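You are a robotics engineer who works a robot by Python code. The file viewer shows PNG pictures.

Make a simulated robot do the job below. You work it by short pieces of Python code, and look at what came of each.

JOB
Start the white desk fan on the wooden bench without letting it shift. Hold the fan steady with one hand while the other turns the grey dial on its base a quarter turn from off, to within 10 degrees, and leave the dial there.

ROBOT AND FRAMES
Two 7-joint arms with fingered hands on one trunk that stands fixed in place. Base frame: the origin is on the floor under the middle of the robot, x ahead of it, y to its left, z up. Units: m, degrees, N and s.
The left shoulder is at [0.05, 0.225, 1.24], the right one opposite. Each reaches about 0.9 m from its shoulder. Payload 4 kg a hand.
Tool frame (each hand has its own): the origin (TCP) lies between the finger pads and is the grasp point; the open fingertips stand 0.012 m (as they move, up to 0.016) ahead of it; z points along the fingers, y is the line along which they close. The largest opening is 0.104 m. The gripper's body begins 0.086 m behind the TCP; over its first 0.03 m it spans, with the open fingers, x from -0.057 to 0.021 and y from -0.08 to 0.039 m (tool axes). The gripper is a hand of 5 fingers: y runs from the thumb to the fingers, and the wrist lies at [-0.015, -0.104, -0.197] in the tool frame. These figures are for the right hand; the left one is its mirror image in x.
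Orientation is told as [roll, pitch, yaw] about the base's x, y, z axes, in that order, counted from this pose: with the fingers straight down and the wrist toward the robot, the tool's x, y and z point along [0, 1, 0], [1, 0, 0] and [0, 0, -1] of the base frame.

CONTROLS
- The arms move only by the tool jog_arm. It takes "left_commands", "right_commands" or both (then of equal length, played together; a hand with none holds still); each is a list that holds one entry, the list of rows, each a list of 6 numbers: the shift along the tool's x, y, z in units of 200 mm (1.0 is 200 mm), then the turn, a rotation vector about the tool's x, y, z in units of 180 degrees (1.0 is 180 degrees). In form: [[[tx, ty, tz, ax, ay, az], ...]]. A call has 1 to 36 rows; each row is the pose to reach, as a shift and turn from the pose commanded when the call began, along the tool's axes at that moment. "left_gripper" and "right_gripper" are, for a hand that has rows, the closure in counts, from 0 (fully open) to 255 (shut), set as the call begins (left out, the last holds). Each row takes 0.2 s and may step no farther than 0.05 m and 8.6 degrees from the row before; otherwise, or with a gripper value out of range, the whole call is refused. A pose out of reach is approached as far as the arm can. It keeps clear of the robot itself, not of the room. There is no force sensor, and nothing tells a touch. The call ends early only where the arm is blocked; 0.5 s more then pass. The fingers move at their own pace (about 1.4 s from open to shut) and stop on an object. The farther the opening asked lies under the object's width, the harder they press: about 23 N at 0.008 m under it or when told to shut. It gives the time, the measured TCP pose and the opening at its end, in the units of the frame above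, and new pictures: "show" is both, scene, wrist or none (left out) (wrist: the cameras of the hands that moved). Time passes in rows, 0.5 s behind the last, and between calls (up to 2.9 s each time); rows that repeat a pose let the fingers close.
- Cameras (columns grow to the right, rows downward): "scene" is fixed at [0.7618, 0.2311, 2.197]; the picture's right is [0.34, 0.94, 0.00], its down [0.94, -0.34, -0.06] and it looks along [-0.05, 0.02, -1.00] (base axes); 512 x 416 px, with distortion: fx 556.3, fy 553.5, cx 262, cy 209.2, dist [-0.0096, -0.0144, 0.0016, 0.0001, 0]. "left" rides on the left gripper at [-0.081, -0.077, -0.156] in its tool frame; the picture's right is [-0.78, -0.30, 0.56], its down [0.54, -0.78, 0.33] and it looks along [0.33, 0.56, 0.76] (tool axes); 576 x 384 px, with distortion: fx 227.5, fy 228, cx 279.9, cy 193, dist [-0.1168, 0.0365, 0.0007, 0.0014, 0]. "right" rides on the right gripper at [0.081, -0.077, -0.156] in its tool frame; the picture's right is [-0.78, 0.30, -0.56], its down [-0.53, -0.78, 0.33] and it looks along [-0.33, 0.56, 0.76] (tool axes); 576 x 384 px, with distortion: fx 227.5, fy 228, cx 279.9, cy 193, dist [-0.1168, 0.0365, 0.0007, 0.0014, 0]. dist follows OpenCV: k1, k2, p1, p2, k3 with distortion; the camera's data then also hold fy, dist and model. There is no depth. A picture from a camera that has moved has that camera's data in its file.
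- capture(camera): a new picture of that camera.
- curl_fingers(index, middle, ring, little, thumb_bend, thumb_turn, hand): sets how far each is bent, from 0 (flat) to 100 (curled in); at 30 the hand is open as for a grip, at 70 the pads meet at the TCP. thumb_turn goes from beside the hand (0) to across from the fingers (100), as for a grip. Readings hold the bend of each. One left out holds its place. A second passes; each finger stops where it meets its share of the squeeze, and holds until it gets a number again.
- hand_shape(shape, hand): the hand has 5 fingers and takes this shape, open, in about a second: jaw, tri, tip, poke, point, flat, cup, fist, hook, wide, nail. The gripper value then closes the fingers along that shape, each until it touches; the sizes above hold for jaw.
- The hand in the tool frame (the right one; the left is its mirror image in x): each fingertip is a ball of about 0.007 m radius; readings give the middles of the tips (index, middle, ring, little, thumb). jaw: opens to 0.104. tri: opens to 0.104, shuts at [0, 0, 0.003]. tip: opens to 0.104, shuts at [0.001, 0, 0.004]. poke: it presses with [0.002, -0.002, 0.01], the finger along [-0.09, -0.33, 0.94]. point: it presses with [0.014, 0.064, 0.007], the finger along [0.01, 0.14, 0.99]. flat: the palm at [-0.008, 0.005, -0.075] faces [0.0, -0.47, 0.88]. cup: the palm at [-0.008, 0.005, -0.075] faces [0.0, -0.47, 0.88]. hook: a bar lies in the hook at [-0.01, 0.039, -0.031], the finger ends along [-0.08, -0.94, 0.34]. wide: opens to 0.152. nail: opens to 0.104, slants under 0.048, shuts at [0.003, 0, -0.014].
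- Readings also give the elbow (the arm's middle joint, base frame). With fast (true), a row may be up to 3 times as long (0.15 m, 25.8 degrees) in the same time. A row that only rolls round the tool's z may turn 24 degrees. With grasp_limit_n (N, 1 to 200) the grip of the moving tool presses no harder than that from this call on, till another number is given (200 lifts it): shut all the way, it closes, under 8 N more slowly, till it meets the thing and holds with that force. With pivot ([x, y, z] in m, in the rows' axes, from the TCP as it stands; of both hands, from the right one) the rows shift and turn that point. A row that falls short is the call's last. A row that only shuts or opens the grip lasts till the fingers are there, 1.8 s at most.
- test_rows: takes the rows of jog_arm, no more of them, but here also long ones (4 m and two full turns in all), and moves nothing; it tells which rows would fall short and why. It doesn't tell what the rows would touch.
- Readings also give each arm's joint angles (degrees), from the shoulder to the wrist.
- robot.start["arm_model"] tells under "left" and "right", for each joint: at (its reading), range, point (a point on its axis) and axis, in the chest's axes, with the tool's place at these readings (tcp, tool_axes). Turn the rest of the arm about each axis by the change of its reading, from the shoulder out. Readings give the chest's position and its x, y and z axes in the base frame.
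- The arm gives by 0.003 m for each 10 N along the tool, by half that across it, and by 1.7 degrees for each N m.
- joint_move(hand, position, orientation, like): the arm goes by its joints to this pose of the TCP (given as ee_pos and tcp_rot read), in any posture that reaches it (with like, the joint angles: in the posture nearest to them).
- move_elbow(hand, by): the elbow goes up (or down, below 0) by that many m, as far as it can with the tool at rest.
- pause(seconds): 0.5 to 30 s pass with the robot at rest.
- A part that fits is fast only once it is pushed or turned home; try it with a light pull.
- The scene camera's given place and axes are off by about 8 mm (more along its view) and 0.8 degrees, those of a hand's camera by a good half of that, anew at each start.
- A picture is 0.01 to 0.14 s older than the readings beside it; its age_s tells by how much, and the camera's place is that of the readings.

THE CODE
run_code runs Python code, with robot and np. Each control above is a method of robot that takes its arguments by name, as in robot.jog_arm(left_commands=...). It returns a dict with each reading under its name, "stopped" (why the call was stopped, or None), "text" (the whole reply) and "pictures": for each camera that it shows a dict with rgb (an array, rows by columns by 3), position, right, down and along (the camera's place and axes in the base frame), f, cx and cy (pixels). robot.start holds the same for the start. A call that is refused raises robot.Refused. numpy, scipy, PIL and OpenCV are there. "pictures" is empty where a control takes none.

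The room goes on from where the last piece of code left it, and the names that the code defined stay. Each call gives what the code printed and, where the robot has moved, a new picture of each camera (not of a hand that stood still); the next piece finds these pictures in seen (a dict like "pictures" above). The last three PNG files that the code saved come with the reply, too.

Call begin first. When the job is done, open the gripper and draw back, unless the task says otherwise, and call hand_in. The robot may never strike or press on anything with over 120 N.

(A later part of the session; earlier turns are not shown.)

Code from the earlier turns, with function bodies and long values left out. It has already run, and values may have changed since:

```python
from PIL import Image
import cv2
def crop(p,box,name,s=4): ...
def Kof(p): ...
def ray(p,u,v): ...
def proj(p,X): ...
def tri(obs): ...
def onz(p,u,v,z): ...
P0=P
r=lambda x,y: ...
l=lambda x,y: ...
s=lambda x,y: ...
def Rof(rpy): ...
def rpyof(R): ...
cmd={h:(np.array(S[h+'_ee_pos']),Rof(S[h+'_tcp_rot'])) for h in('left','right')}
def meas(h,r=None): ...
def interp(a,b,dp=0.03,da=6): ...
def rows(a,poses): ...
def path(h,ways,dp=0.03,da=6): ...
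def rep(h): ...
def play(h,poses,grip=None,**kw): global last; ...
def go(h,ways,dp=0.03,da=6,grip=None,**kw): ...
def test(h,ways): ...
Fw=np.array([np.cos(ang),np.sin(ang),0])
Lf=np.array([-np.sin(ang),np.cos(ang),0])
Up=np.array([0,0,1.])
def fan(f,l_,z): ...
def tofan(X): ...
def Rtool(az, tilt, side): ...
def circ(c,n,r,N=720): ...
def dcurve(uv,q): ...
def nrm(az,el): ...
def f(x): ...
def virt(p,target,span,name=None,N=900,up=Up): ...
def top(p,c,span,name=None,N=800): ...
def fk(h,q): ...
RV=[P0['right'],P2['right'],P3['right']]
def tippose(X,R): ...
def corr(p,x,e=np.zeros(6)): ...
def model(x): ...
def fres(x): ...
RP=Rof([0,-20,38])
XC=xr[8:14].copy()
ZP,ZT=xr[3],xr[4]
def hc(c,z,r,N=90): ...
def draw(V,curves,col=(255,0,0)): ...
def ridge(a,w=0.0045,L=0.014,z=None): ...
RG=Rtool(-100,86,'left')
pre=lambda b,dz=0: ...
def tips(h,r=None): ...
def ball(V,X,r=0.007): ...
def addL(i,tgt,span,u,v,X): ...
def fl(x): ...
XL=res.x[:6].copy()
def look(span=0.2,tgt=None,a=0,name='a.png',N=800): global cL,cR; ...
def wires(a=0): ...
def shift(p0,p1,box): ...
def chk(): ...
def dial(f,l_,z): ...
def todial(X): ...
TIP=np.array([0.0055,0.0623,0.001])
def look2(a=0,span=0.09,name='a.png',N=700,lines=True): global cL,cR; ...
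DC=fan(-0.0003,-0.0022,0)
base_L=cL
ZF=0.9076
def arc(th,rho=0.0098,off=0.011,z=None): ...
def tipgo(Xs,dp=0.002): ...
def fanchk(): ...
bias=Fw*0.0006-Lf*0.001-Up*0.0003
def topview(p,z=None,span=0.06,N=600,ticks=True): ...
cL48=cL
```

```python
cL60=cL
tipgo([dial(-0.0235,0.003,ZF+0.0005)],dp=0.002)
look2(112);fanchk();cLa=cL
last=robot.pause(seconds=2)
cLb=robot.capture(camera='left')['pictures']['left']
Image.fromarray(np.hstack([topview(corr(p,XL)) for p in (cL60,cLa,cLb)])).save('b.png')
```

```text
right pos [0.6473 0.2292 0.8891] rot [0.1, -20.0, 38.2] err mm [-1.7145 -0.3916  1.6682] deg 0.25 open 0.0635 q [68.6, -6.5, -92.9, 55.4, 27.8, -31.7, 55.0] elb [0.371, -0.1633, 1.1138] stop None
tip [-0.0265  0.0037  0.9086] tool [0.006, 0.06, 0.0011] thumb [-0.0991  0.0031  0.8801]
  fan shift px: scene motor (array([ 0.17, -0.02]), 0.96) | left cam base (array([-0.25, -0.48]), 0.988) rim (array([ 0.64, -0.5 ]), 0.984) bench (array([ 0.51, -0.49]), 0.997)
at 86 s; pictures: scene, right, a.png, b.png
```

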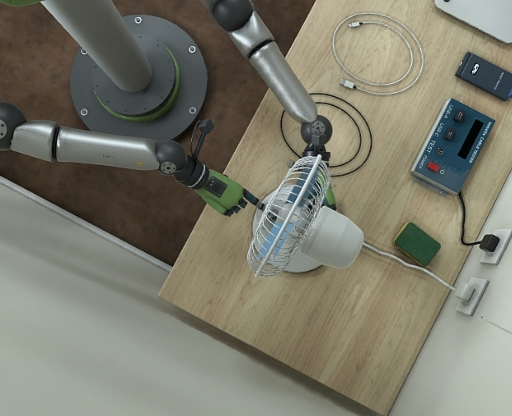

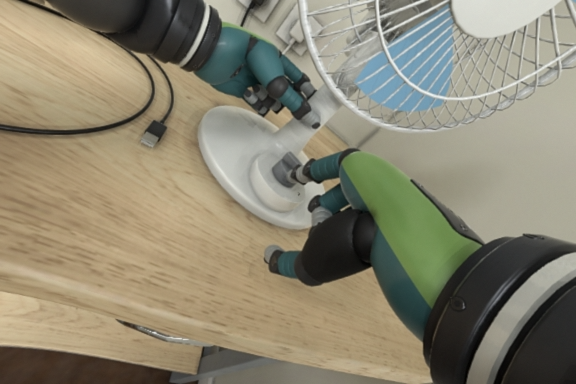

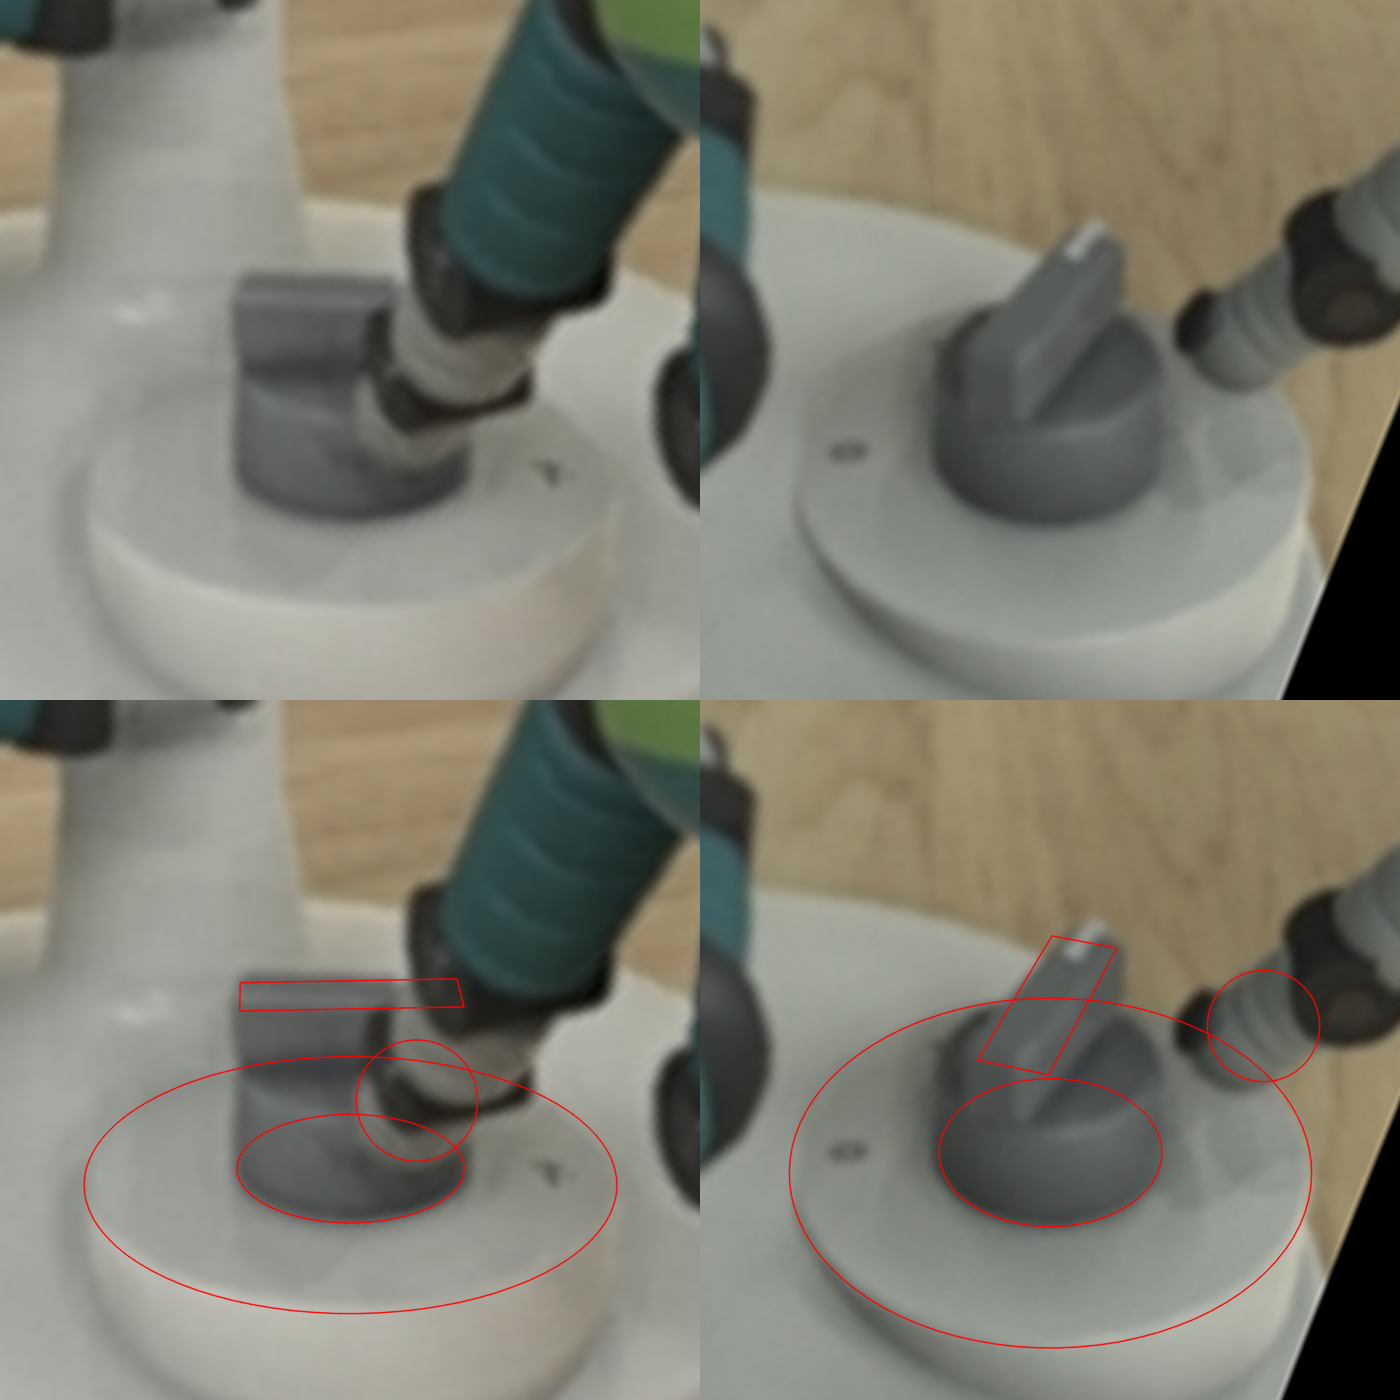

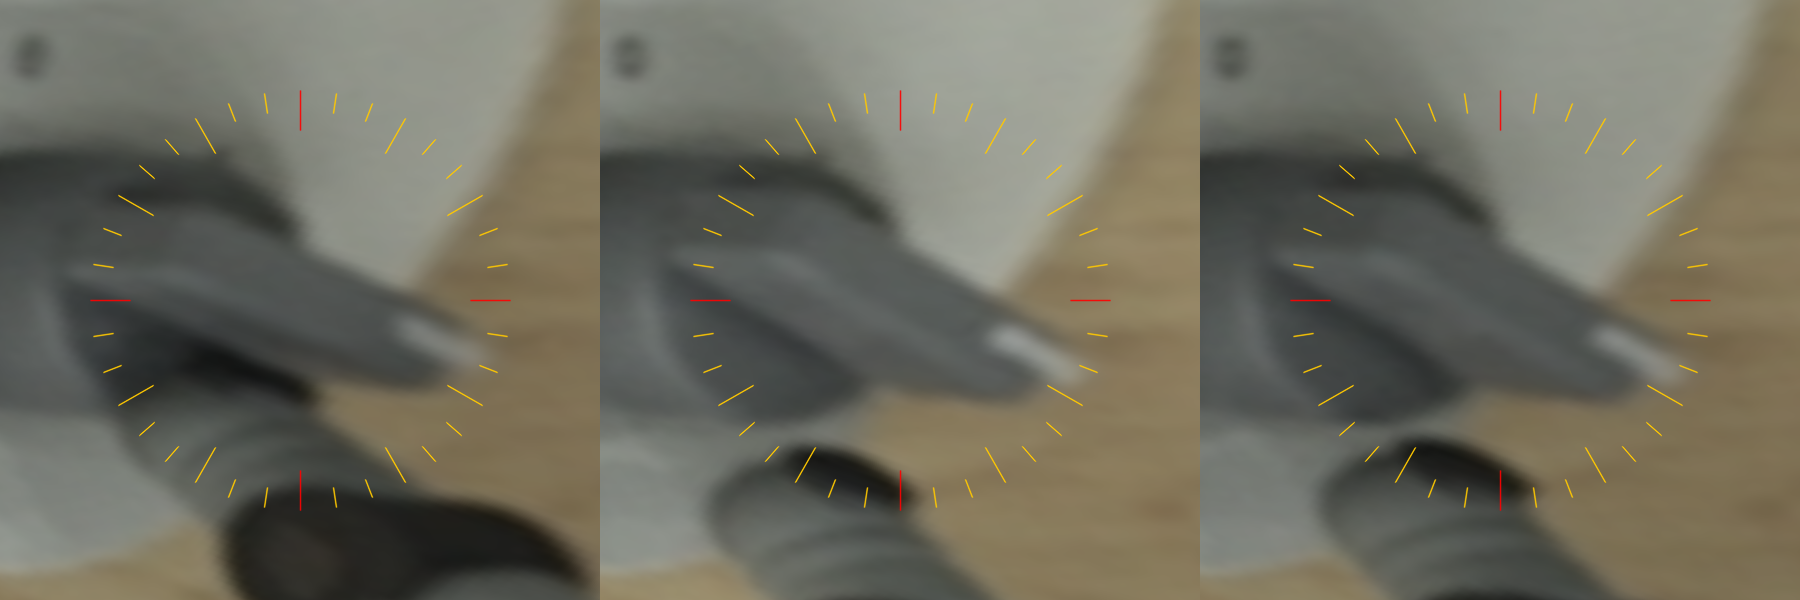

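```python
def markang(p):
    im=top(corr(p,XL),DC+Up*ZT,0.06,N=600).astype(float)
    g=cv2.GaussianBlur(im[...,2],(0,0),3)
    # digit 0 as a fixed reference
    sub=g[20:95,5:75];w=np.clip(np.median(sub)-8-sub,0,None);yy,xx=np.mgrid[20:95,5:75]
    z=np.array([(w*xx).sum(),(w*yy).sum()])/w.sum()
    best=[]
    c=np.array([335,297.])+z-np.array([31,56.])
    for a in np.arange(45,131,0.5):
        t=np.radians(a);u=np.array([np.sin(t),-np.cos(t)]);v=np.array([u[1],-u[0]])
        s=np.arange(75,125,4)[:,None]
        sm=lambda o:cv2.remap(g.astype(np.float32),(c+s*u+o*v)[:,:1].astype(np.float32),(c+s*u+o*v)[:,1:].astype(np.float32),cv2.INTER_LINEAR).mean()
        best.append((sm(0)-0.5*(sm(22)+sm(-22)),a))
    return max(best)[1],round(float(max(best)[0]),1),z.round(1)
print([markang(p) for p in (cL48,cL60,cLa,cLb)])
ZF2=0.9084
def step(f,l_=-0.009,z=None):
    global last
    X=dial(f,l_,ZF2 if z is None else z)
    ps=path('right',[tippose(X+bias,RP)],0.001)
    a={'right_commands':[rows(cmd['right'],ps)]};last=robot.jog_arm(**a);cmd['right']=ps[-1]
    c=robot.capture(camera='left')['pictures']['left']
    p,R=meas('right');print('f',f,'tip(nominal)',todial(p+R@TIP),'ang',markang(c),last['stopped'])
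    return c
def strip(cs,name='b.png',n=4):
    ims=[cv2.resize(topview(corr(p,XL)),(450,450),interpolation=cv2.INTER_AREA) for p in cs]
    while len(ims)%n:ims.append(ims[0]*0)
    Image.fromarray(np.vstack([np.hstack(ims[i:i+n]) for i in range(0,len(ims),n)])).save(name)
tipgo([dial(-0.026,0.003,ZF2),dial(-0.026,-0.009,ZF2)],dp=0.002)
cs=[step(f) for f in (-0.023,-0.021,-0.020,-0.019)]
strip(cs);look2(115);fanchk()
```

```text
[(np.float64(65.5), 28.1, array([32.7, 58. ])), (np.float64(114.0), 38.9, array([31.6, 55.5])), (np.float64(119.0), 49.2, array([30.8, 56.6])), (np.float64(118.5), 42.7, array([31.3, 57.2]))]
right pos [0.6542 0.2178 0.889 ] rot [0.0, -20.0, 38.0] err mm [-1.0784 -1.2553  1.2682] deg 0.00 open 0.0652 q [68.9, -5.0, -92.8, 56.0, 28.9, -31.0, 53.9] elb [0.3715, -0.1733, 1.1145] stop None
f -0.023 tip(nominal) [-0.0223 -0.0077  0.9091] ang (np.float64(119.5), 46.0, array([30.9, 56.5])) None
f -0.021 tip(nominal) [-0.0213 -0.0077  0.9076] ang (np.float64(120.0), 44.4, array([32.5, 56.4])) None
f -0.02 tip(nominal) [-0.0213 -0.0079  0.9076] ang (np.float64(119.5), 46.9, array([31.7, 56.8])) None
f -0.019 tip(nominal) [-0.0191 -0.0096  0.9064] ang (np.float64(115.5), 41.2, array([31.3, 56.2])) None
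tip [-0.019  -0.0094  0.9069] tool [0.0057, 0.0625, 0.0005] thumb [-0.0937 -0.0096  0.877 ]
  fan shift px: scene motor (array([ 0.09, -0.14]), 0.951) | left cam base (array([-0.48, -0.49]), 0.995) rim (array([ 0.04, -0.59]), 0.978) bench (array([ 0.43, -0.07]), 0.997)
at 99 s; pictures: scene, right, b.png, a.png
```

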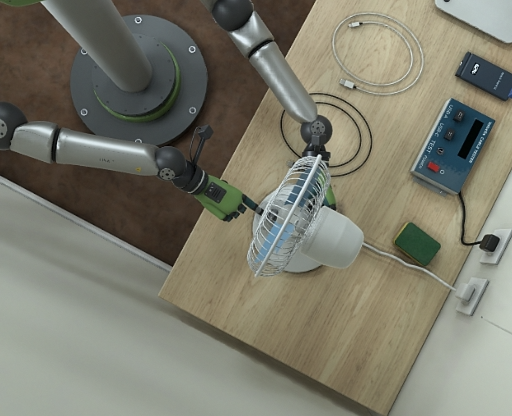

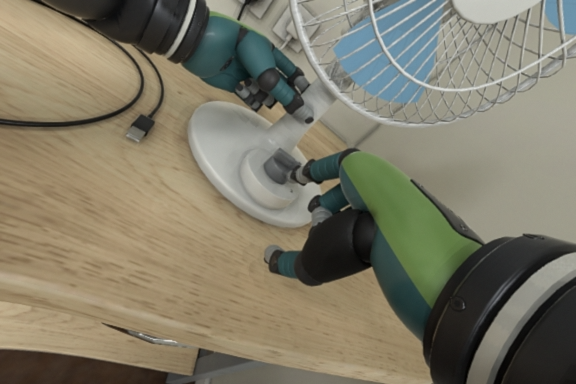

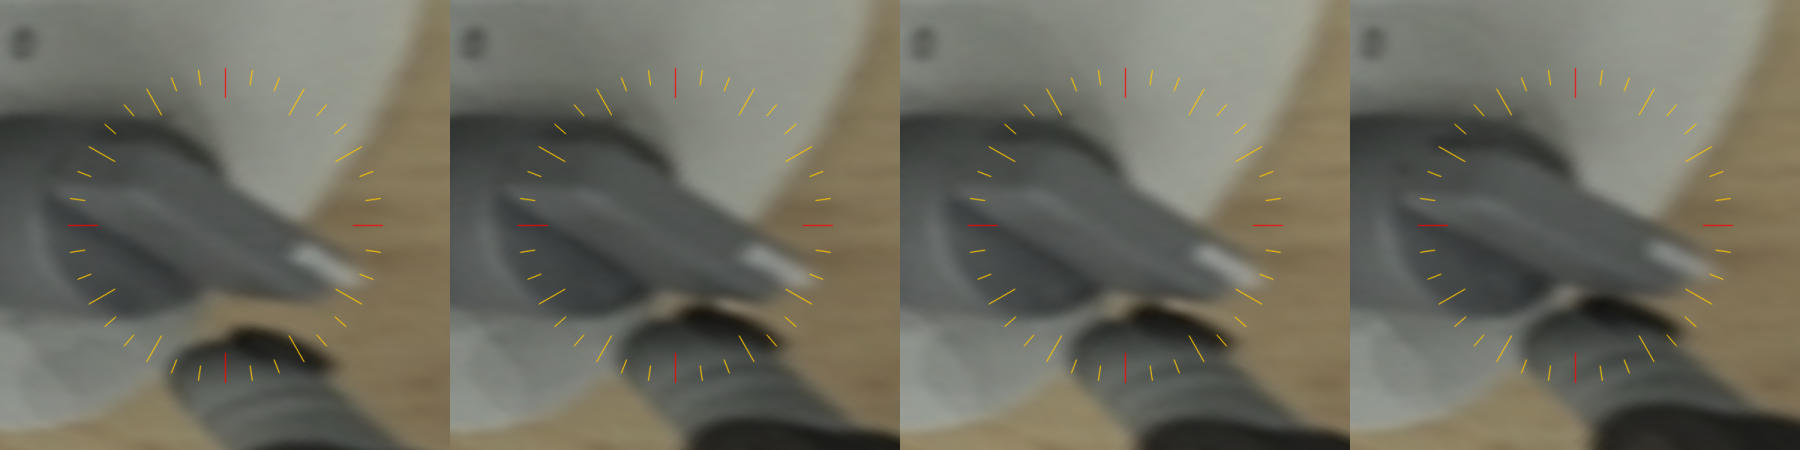

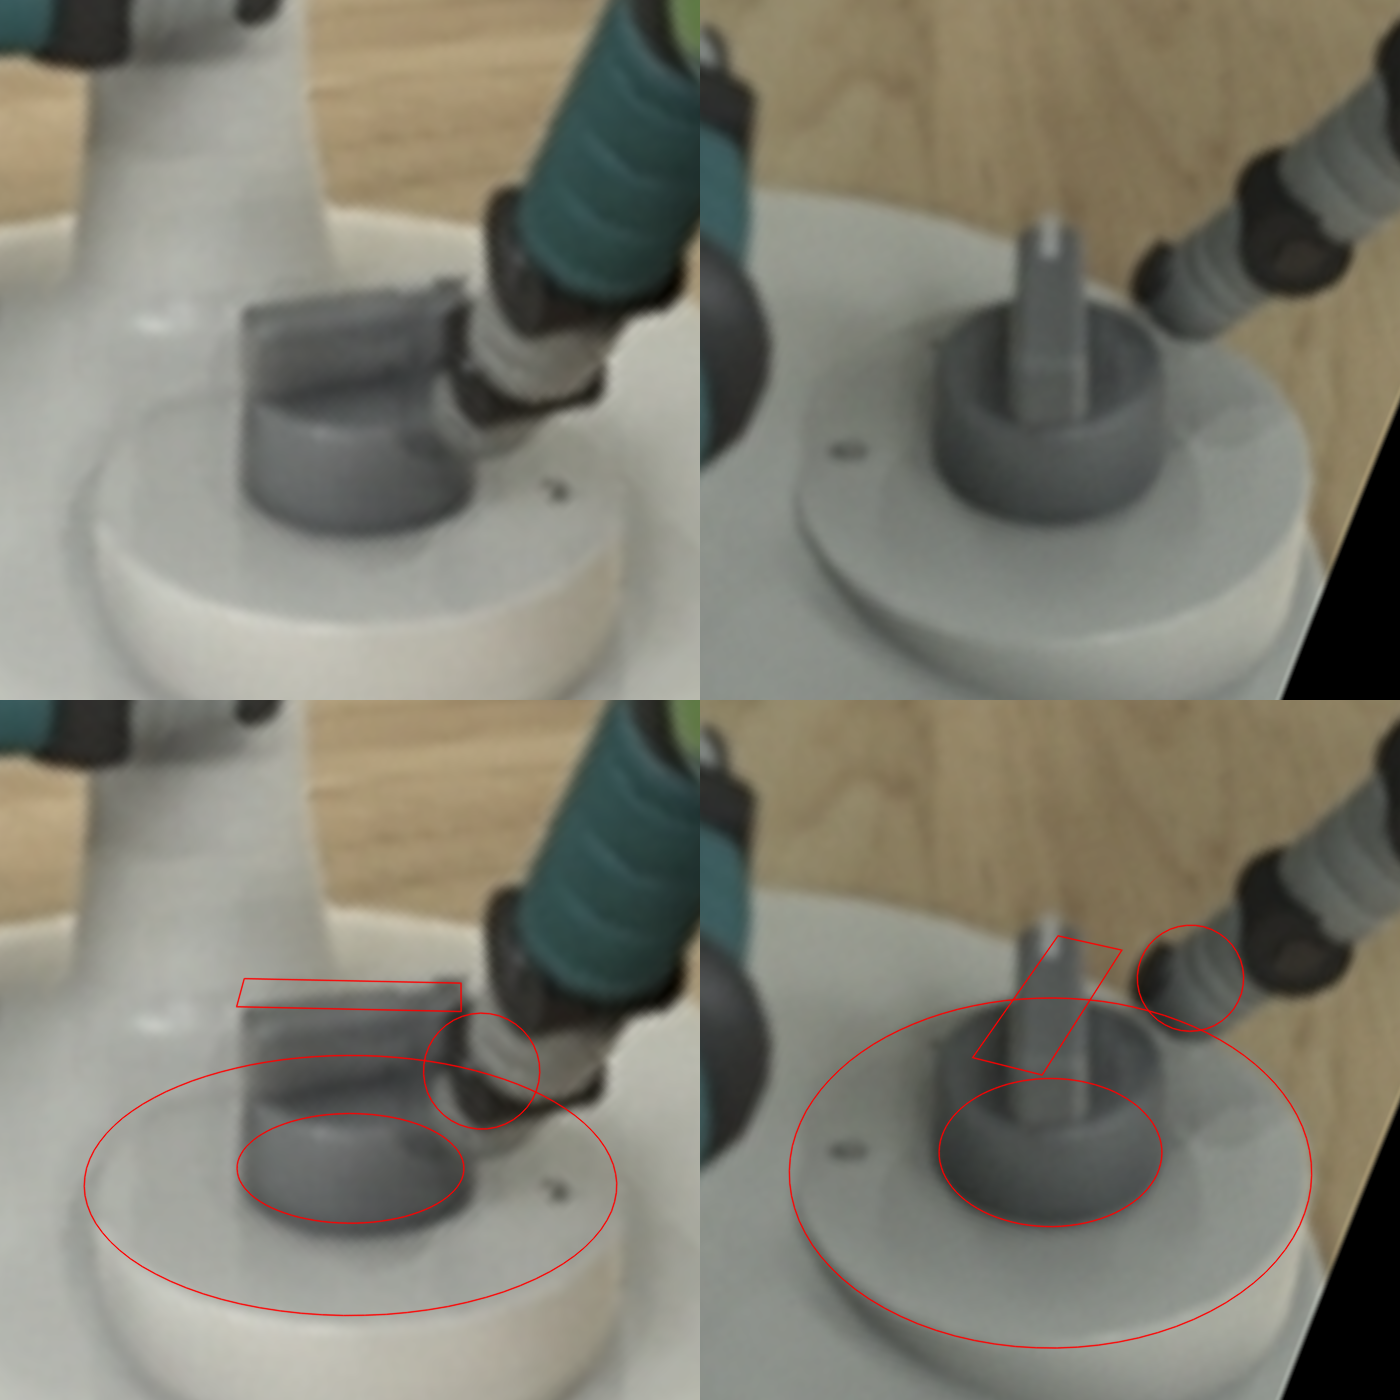

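```python
c0=cL;print(markang(c0))
tipgo([dial(-0.032,-0.010,ZF2+0.001)],dp=0.003)
c1=robot.capture(camera='left')['pictures']['left'];print(markang(c1))
tipgo([dial(-0.07,-0.04,0.95)],dp=0.008)
last=robot.pause(seconds=3)
c2=robot.capture(camera='left')['pictures']['left'];print(markang(c2))
cR=robot.capture(camera='right')['pictures']['right'];cL=c2;fanchk()
Image.fromarray(np.hstack([topview(corr(c2,XL)),topview(corr(cR,XC)),topview(corr(RV[4],XC))])).save('b.png')
```

```text
(np.float64(95.5), 49.4, array([30.9, 56.2]))
right pos [0.6504 0.2134 0.8901] rot [0.2, -20.0, 38.2] err mm [-1.1303 -0.8645  1.3682] deg 0.33 open 0.0646 q [68.5, -3.7, -92.1, 58.4, 27.8, -32.2, 54.4] elb [0.3748, -0.1816, 1.1113] stop None
(np.float64(95.0), 48.5, array([30.8, 56. ]))
right pos [0.6423 0.1663 0.9286] rot [0.2, -20.0, 38.2] err mm [-1.4815 -0.1738 -0.7318] deg 0.33 open 0.0647 q [72.2, 6.2, -91.5, 72.8, 30.0, -37.0, 55.0] elb [0.3865, -0.2446, 1.1318] stop None
(np.float64(95.0), 54.9, array([31.3, 55.9]))
  fan shift px: scene motor (array([ 0.21, -0.04]), 0.959) | left cam base (array([ 0.34, -0.29]), 0.993) rim (array([-0.3 , -0.75]), 0.977) bench (array([0.1 , 0.34]), 0.997)
at 108 s; pictures: scene, right, b.png
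```

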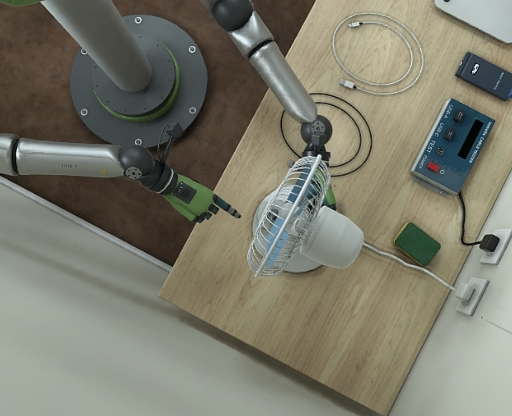

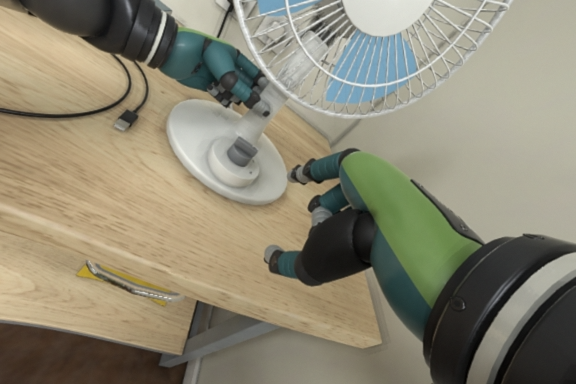

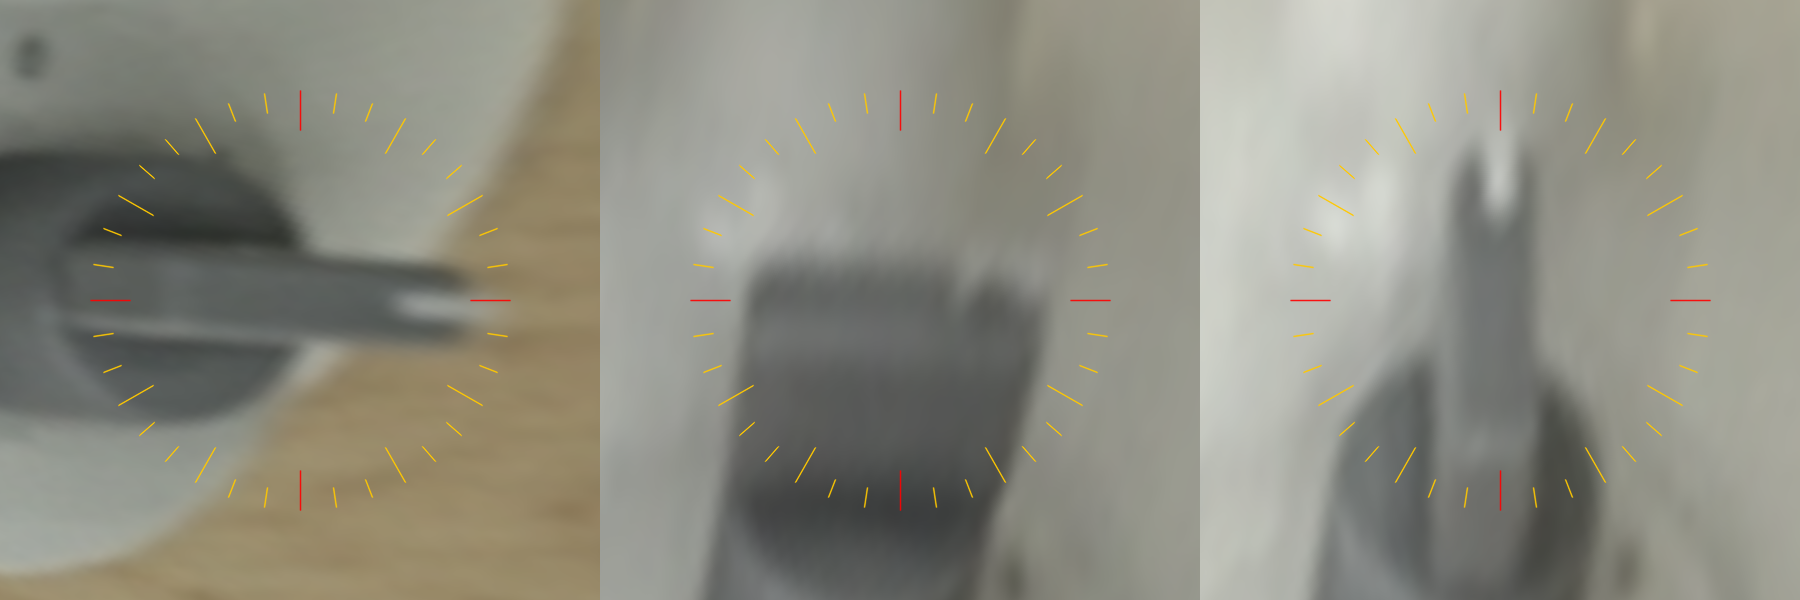

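```python
w=[tippose(fan(-0.085,-0.06,0.975),Rof([0,-3,25]))];print(test('right',w).split('\n')[0])
go('right',w,dp=0.015,da=4)
cs=[]
for i in range(3):
    last=robot.pause(seconds=6)
    c=robot.capture(camera='left')['pictures']['left'];print(markang(c));cs.append(c)
cR=robot.capture(camera='right')['pictures']['right'];cL=cs[-1];fanchk()
Image.fromarray(np.hstack([topview(corr(cR,XC),span=0.08,N=800),topview(corr(RV[5],XC),span=0.08,N=800)])).save('b.png')
strip([base_L]+cs,'a.png')
```

```text
every row is in reach
right pos [0.6315 0.1546 0.9745] rot [0.2, -3.0, 25.0] err mm [-1.2582  1.5617  1.7619] deg 0.20 open 0.0647 q [81.0, 0.5, -89.7, 68.9, 50.7, -59.6, 53.0] elb [0.3945, -0.2086, 1.1854] stop None
(np.float64(93.5), 57.4, array([32.3, 58.1]))
(np.float64(93.5), 54.7, array([33.6, 58.4]))
(np.float64(94.5), 52.1, array([32. , 56.8]))
  fan shift px: scene motor (array([0.22, 0.06]), 0.965) | left cam base (array([-0.08, -0.19]), 0.991) rim (array([-0.13,  0.02]), 0.973) bench (array([ 0.43, -0.27]), 0.999)
at 127 s; pictures: scene, right, b.png, a.png
```

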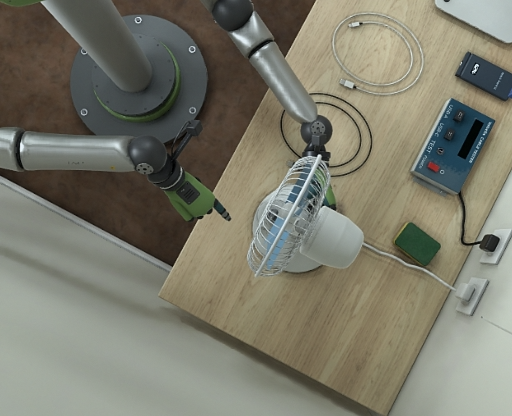

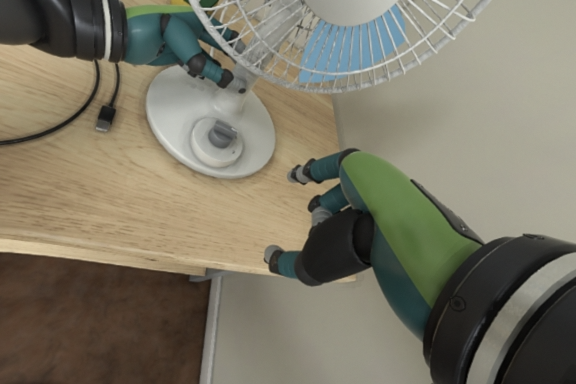

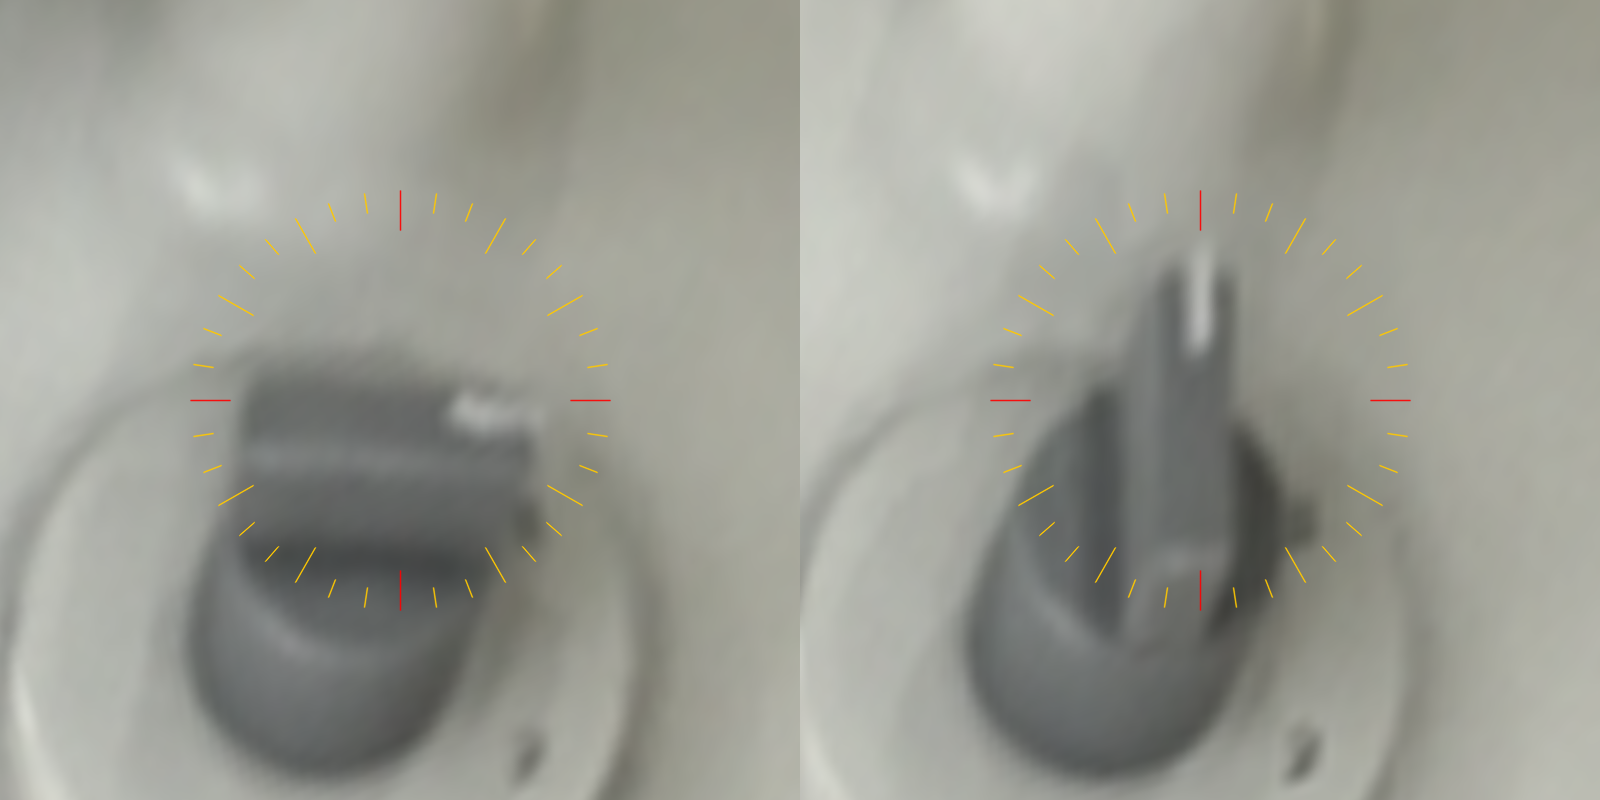

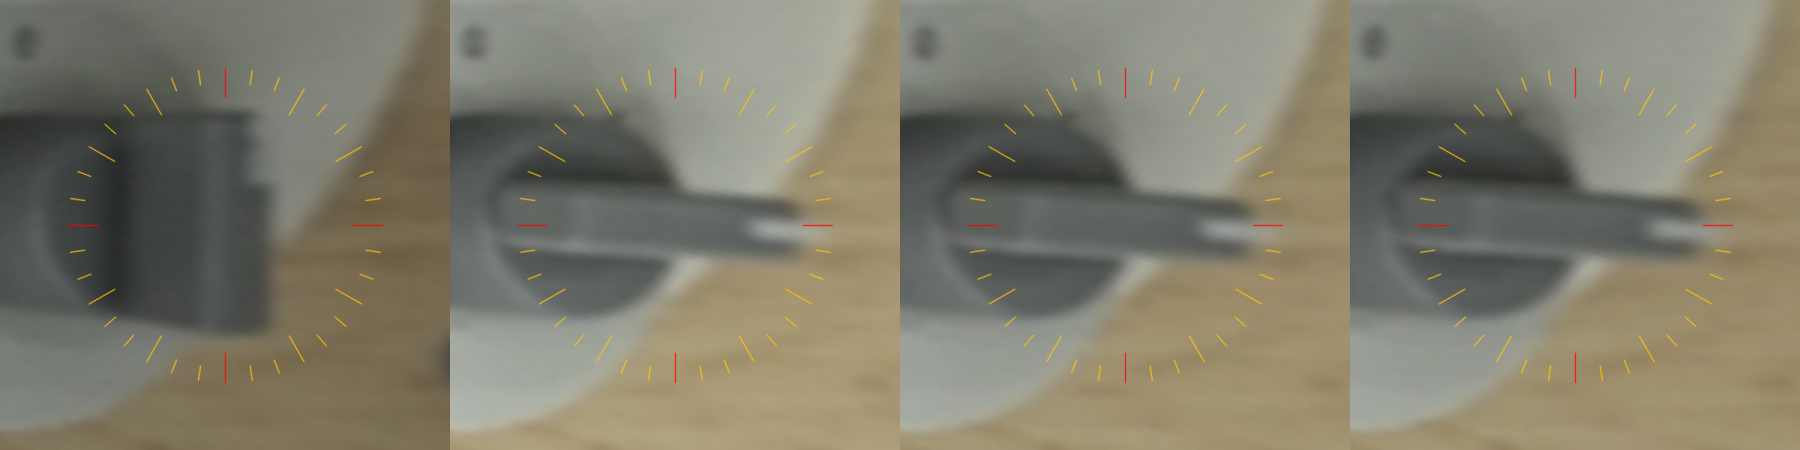

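```python
R_end=cR
p,R=cmd['left'];play('left',[(p+Up*0.001,R)]*2)
play('left',[cmd['left']]*3,grip=255,grasp_limit_n=6)
play('left',[cmd['left']]*8,grip=90)
print(tofan(tips('left'))[[0,1,4]])
if last['left_opening']>0.06:
    go('left',[pre(0.03,0.0),pre(0.14,0.0)],dp=0.008)
cR=robot.capture(camera='right')['pictures']['right'];sc1=robot.capture(camera='scene')['pictures']['scene']
print('base',shift(R_end,cR,(185,110,280,185)),'bench',shift(R_end,cR,(20,200,200,275)),'scene',shift(P0['scene'],sc1,(315,225,370,275)))
Image.fromarray(topview(corr(cR,XC),span=0.08,N=800)).save('b.png')
```

```text
left pos [0.7576 0.33   0.9444] rot [-85.8, 0.1, 32.5] err mm [-0.5685 -1.0308 -0.6698] deg 0.22 open 0.0252 q [33.5, 21.4, 1.7, 51.2, 104.8, -34.8, -2.5] elb [0.2449, 0.3547, 0.98] stop None
left pos [0.7576 0.3303 0.9445] rot [-85.8, 0.0, 32.5] err mm [-0.5685 -0.7308 -0.5698] deg 0.20 open 0.0277 q [33.5, 21.4, 1.8, 51.1, 104.9, -35.0, -2.7] elb [0.2467, 0.3537, 0.9844] stop None
left pos [0.7576 0.3301 0.9442] rot [-85.8, 0.0, 32.5] err mm [-0.5685 -0.9308 -0.8698] deg 0.20 open 0.0677 q [33.5, 21.3, 1.8, 51.1, 104.9, -34.9, -2.7] elb [0.2444, 0.3556, 0.9791] stop None
[[ 0.1035 -0.0126  0.9523]
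 [ 0.1052 -0.0108  0.9363]
 [ 0.0229  0.0039  0.9442]]
left pos [0.6807 0.4464 0.9538] rot [-85.8, 0.0, 32.5] err mm [-1.2931 -0.6982 -1.0357] deg 0.20 open 0.0677 q [24.4, 32.3, 9.1, 56.0, 111.4, -44.6, -1.4] elb [0.1883, 0.415, 0.9794] stop None
base (array([0.04, 0.06]), 0.99) bench (array([-0.44, -0.11]), 0.992) scene (array([-0.06,  0.13]), 0.953)
at 136 s; pictures: scene, left, b.png
```

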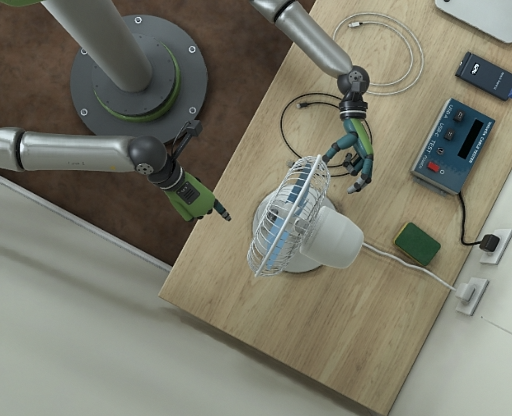

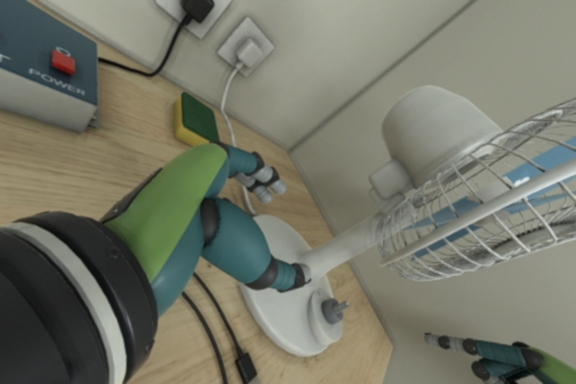

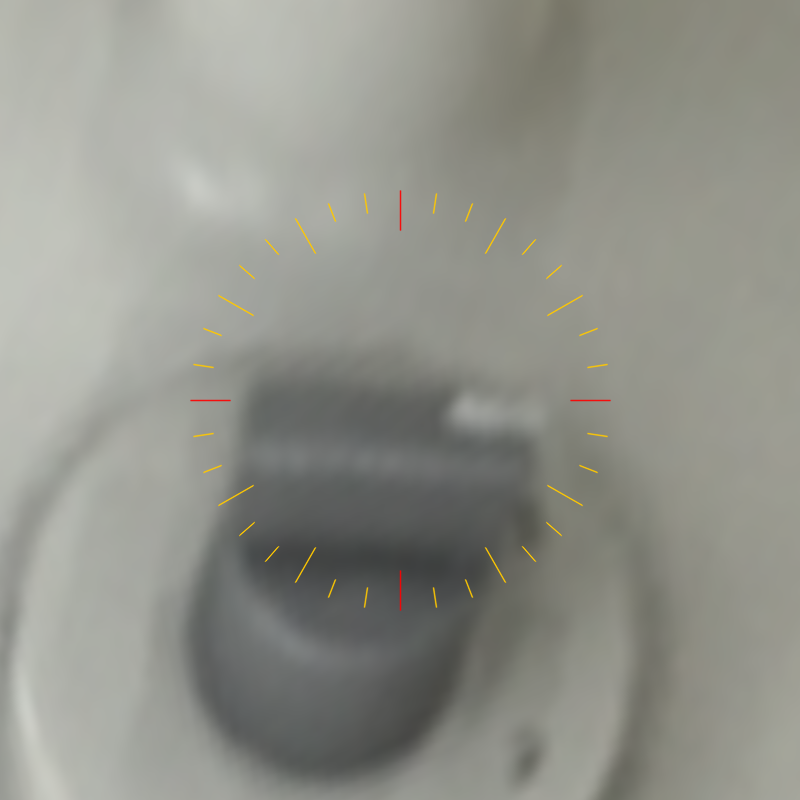

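```python
go('left',[pre(0.22,0.03),(fan(0.04,0.29,1.06),RG)],dp=0.015,grip=0)
p,R=cmd['right'];go('right',[(p-Fw*0.08+Up*0.05,R)],dp=0.015)
last=robot.hand_shape(shape='jaw',hand='right')
play('right',[cmd['right']]*3,grip=0)
last=robot.pause(seconds=5)
cR=robot.capture(camera='right')['pictures']['right'];sc1=robot.capture(camera='scene')['pictures']['scene']
print('scene motor',shift(P0['scene'],sc1,(315,225,370,275)),'cables',shift(P0['scene'],sc1,(325,125,380,180)),'sponge',shift(P0['scene'],sc1,(385,215,460,295)))
Image.fromarray(np.hstack([cv2.resize(np.array(p['rgb'],np.uint8)[60:330,200:512],None,fx=3,fy=3,interpolation=cv2.INTER_CUBIC) for p in (P0['scene'],sc1)])).save('a.png')
Image.fromarray(np.hstack([topview(corr(RV[1],XC),span=0.08,N=700),topview(corr(cR,XC),span=0.08,N=700)])).save('b.png')
```

```text
left pos [0.5427 0.5266 1.0592] rot [-85.7, 0.1, 32.6] err mm [ 0.1301 -0.234  -0.8   ] deg 0.33 open 0.0946 q [-2.3, 46.8, 27.5, 82.1, 116.8, -47.6, 16.9] elb [0.0598, 0.4845, 1.0048] stop None
right pos [0.573  0.0992 1.0243] rot [0.2, -3.0, 25.0] err mm [-0.776   0.2089  1.5619] deg 0.20 open 0.0647 q [85.0, 13.1, -88.0, 92.6, 51.1, -68.7, 60.7] elb [0.3956, -0.2873, 1.2109] stop None
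right pos [0.5734 0.0989 1.0244] rot [0.2, -3.1, 25.1] err mm [-0.376  -0.0911  1.6619] deg 0.25 open 0.1014 q [85.0, 13.0, -88.0, 92.5, 51.2, -68.7, 60.6] elb [0.3956, -0.2873, 1.2109] stop None
scene motor (array([-0.13,  0.07]), 0.957) cables (array([-0.01, -0.04]), 0.974) sponge (array([-0.11, -0.05]), 0.997)
at 147 s; pictures: scene, right, left, a.png, b.png
```

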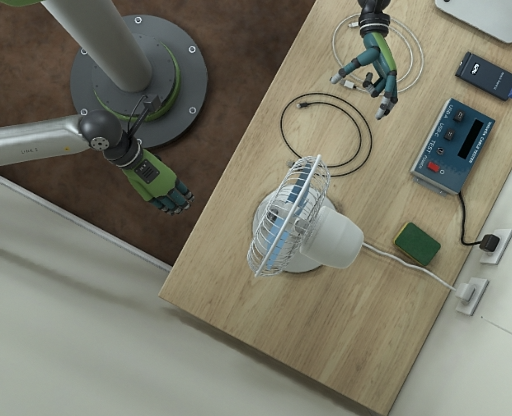

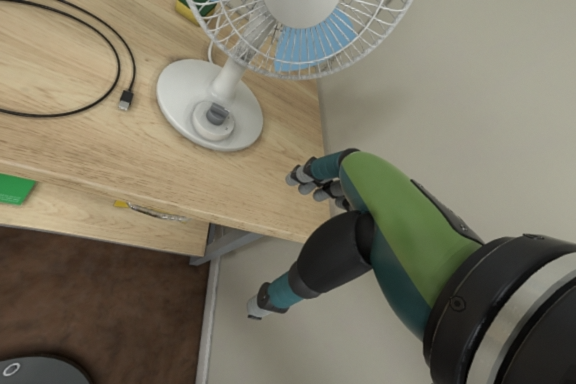

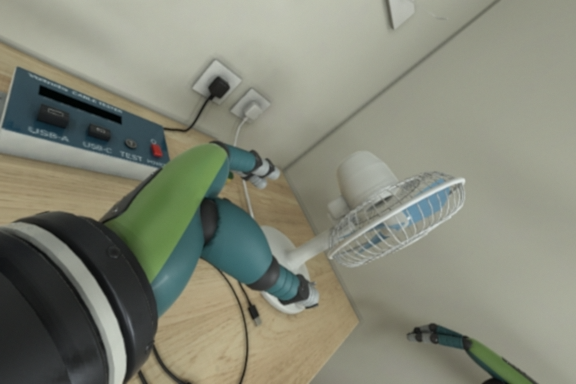

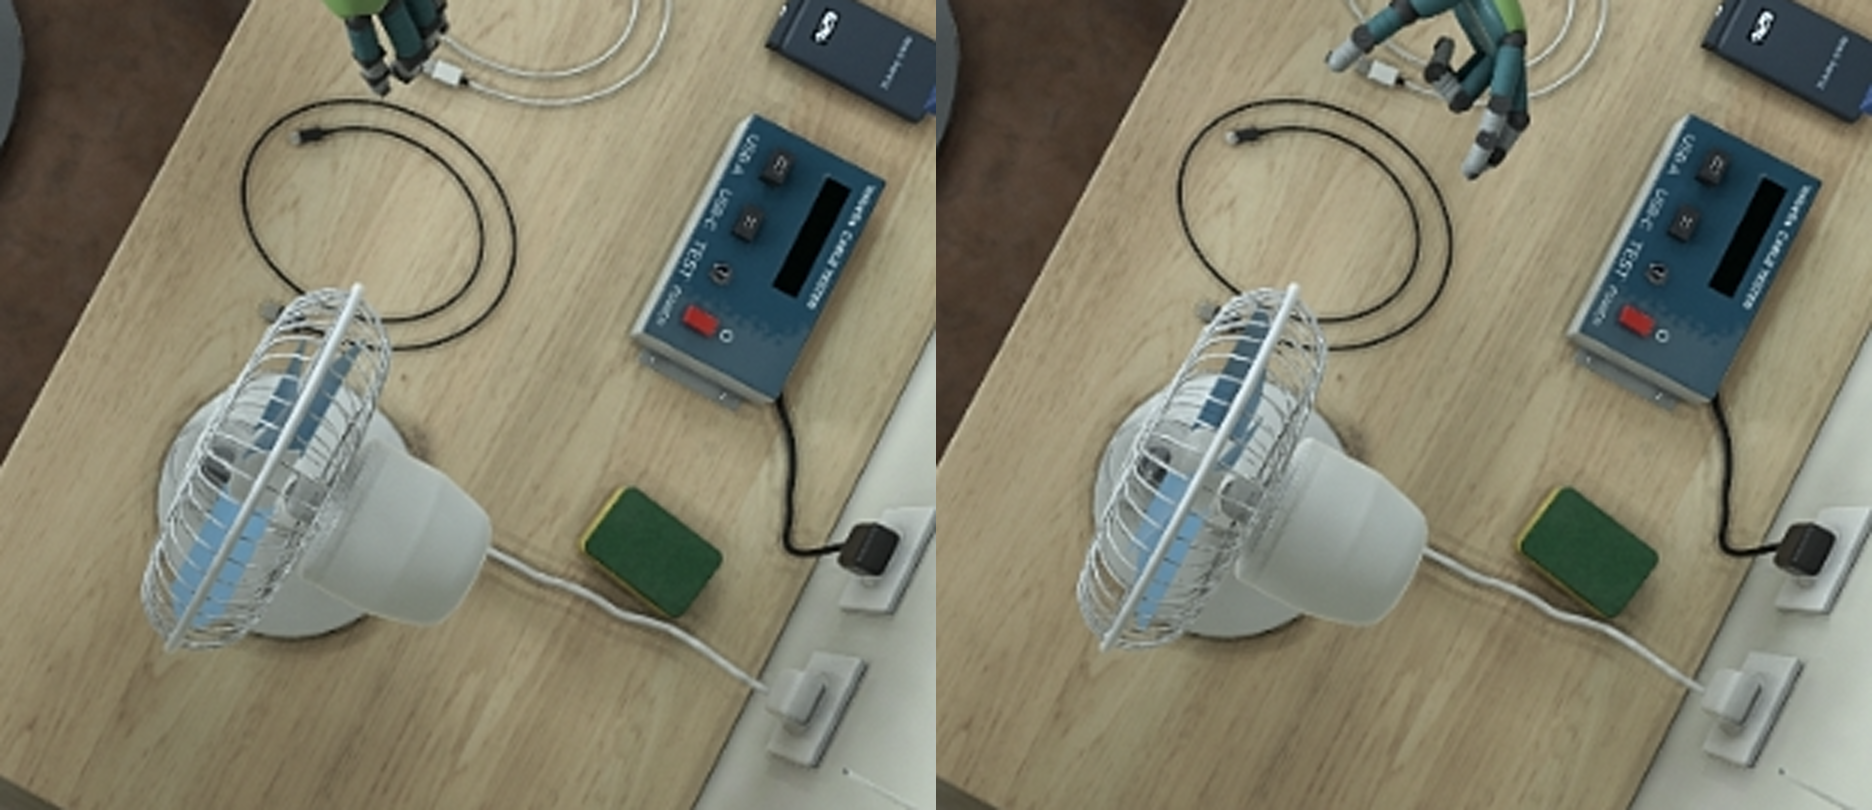

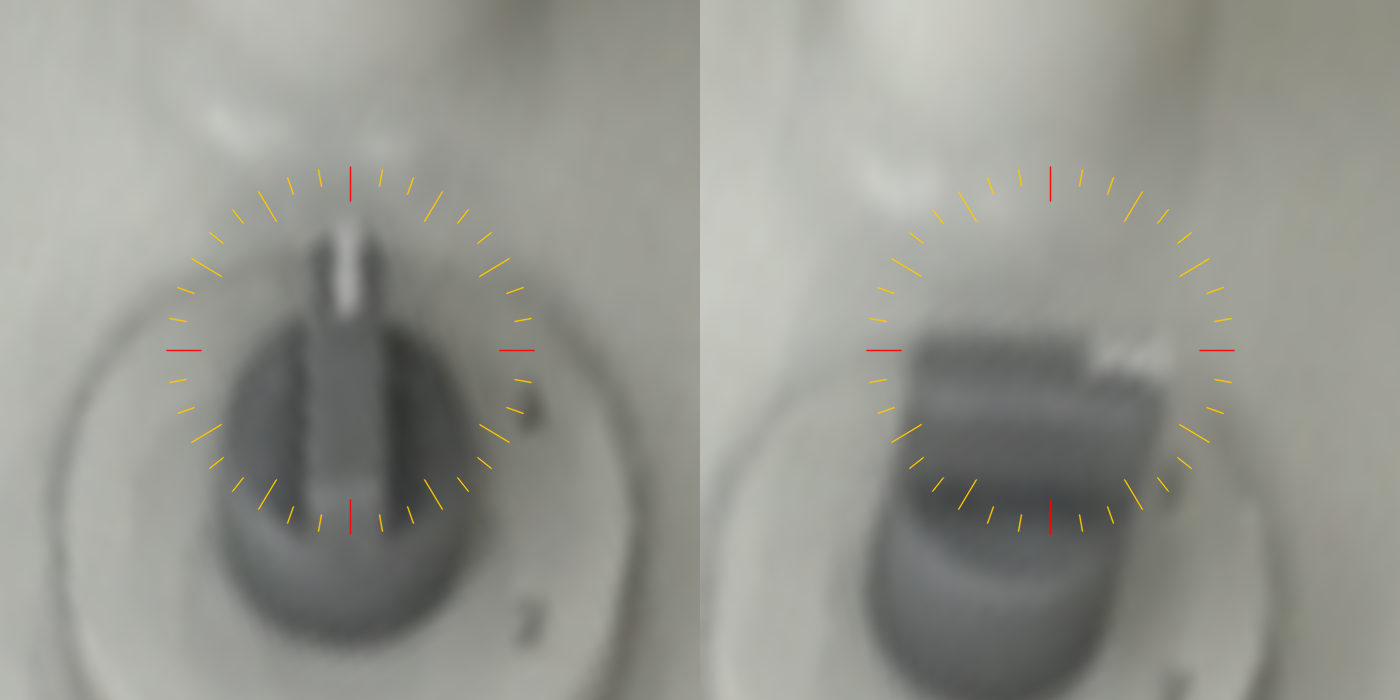

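Request:
hand_in()

```text
Handed in.
```

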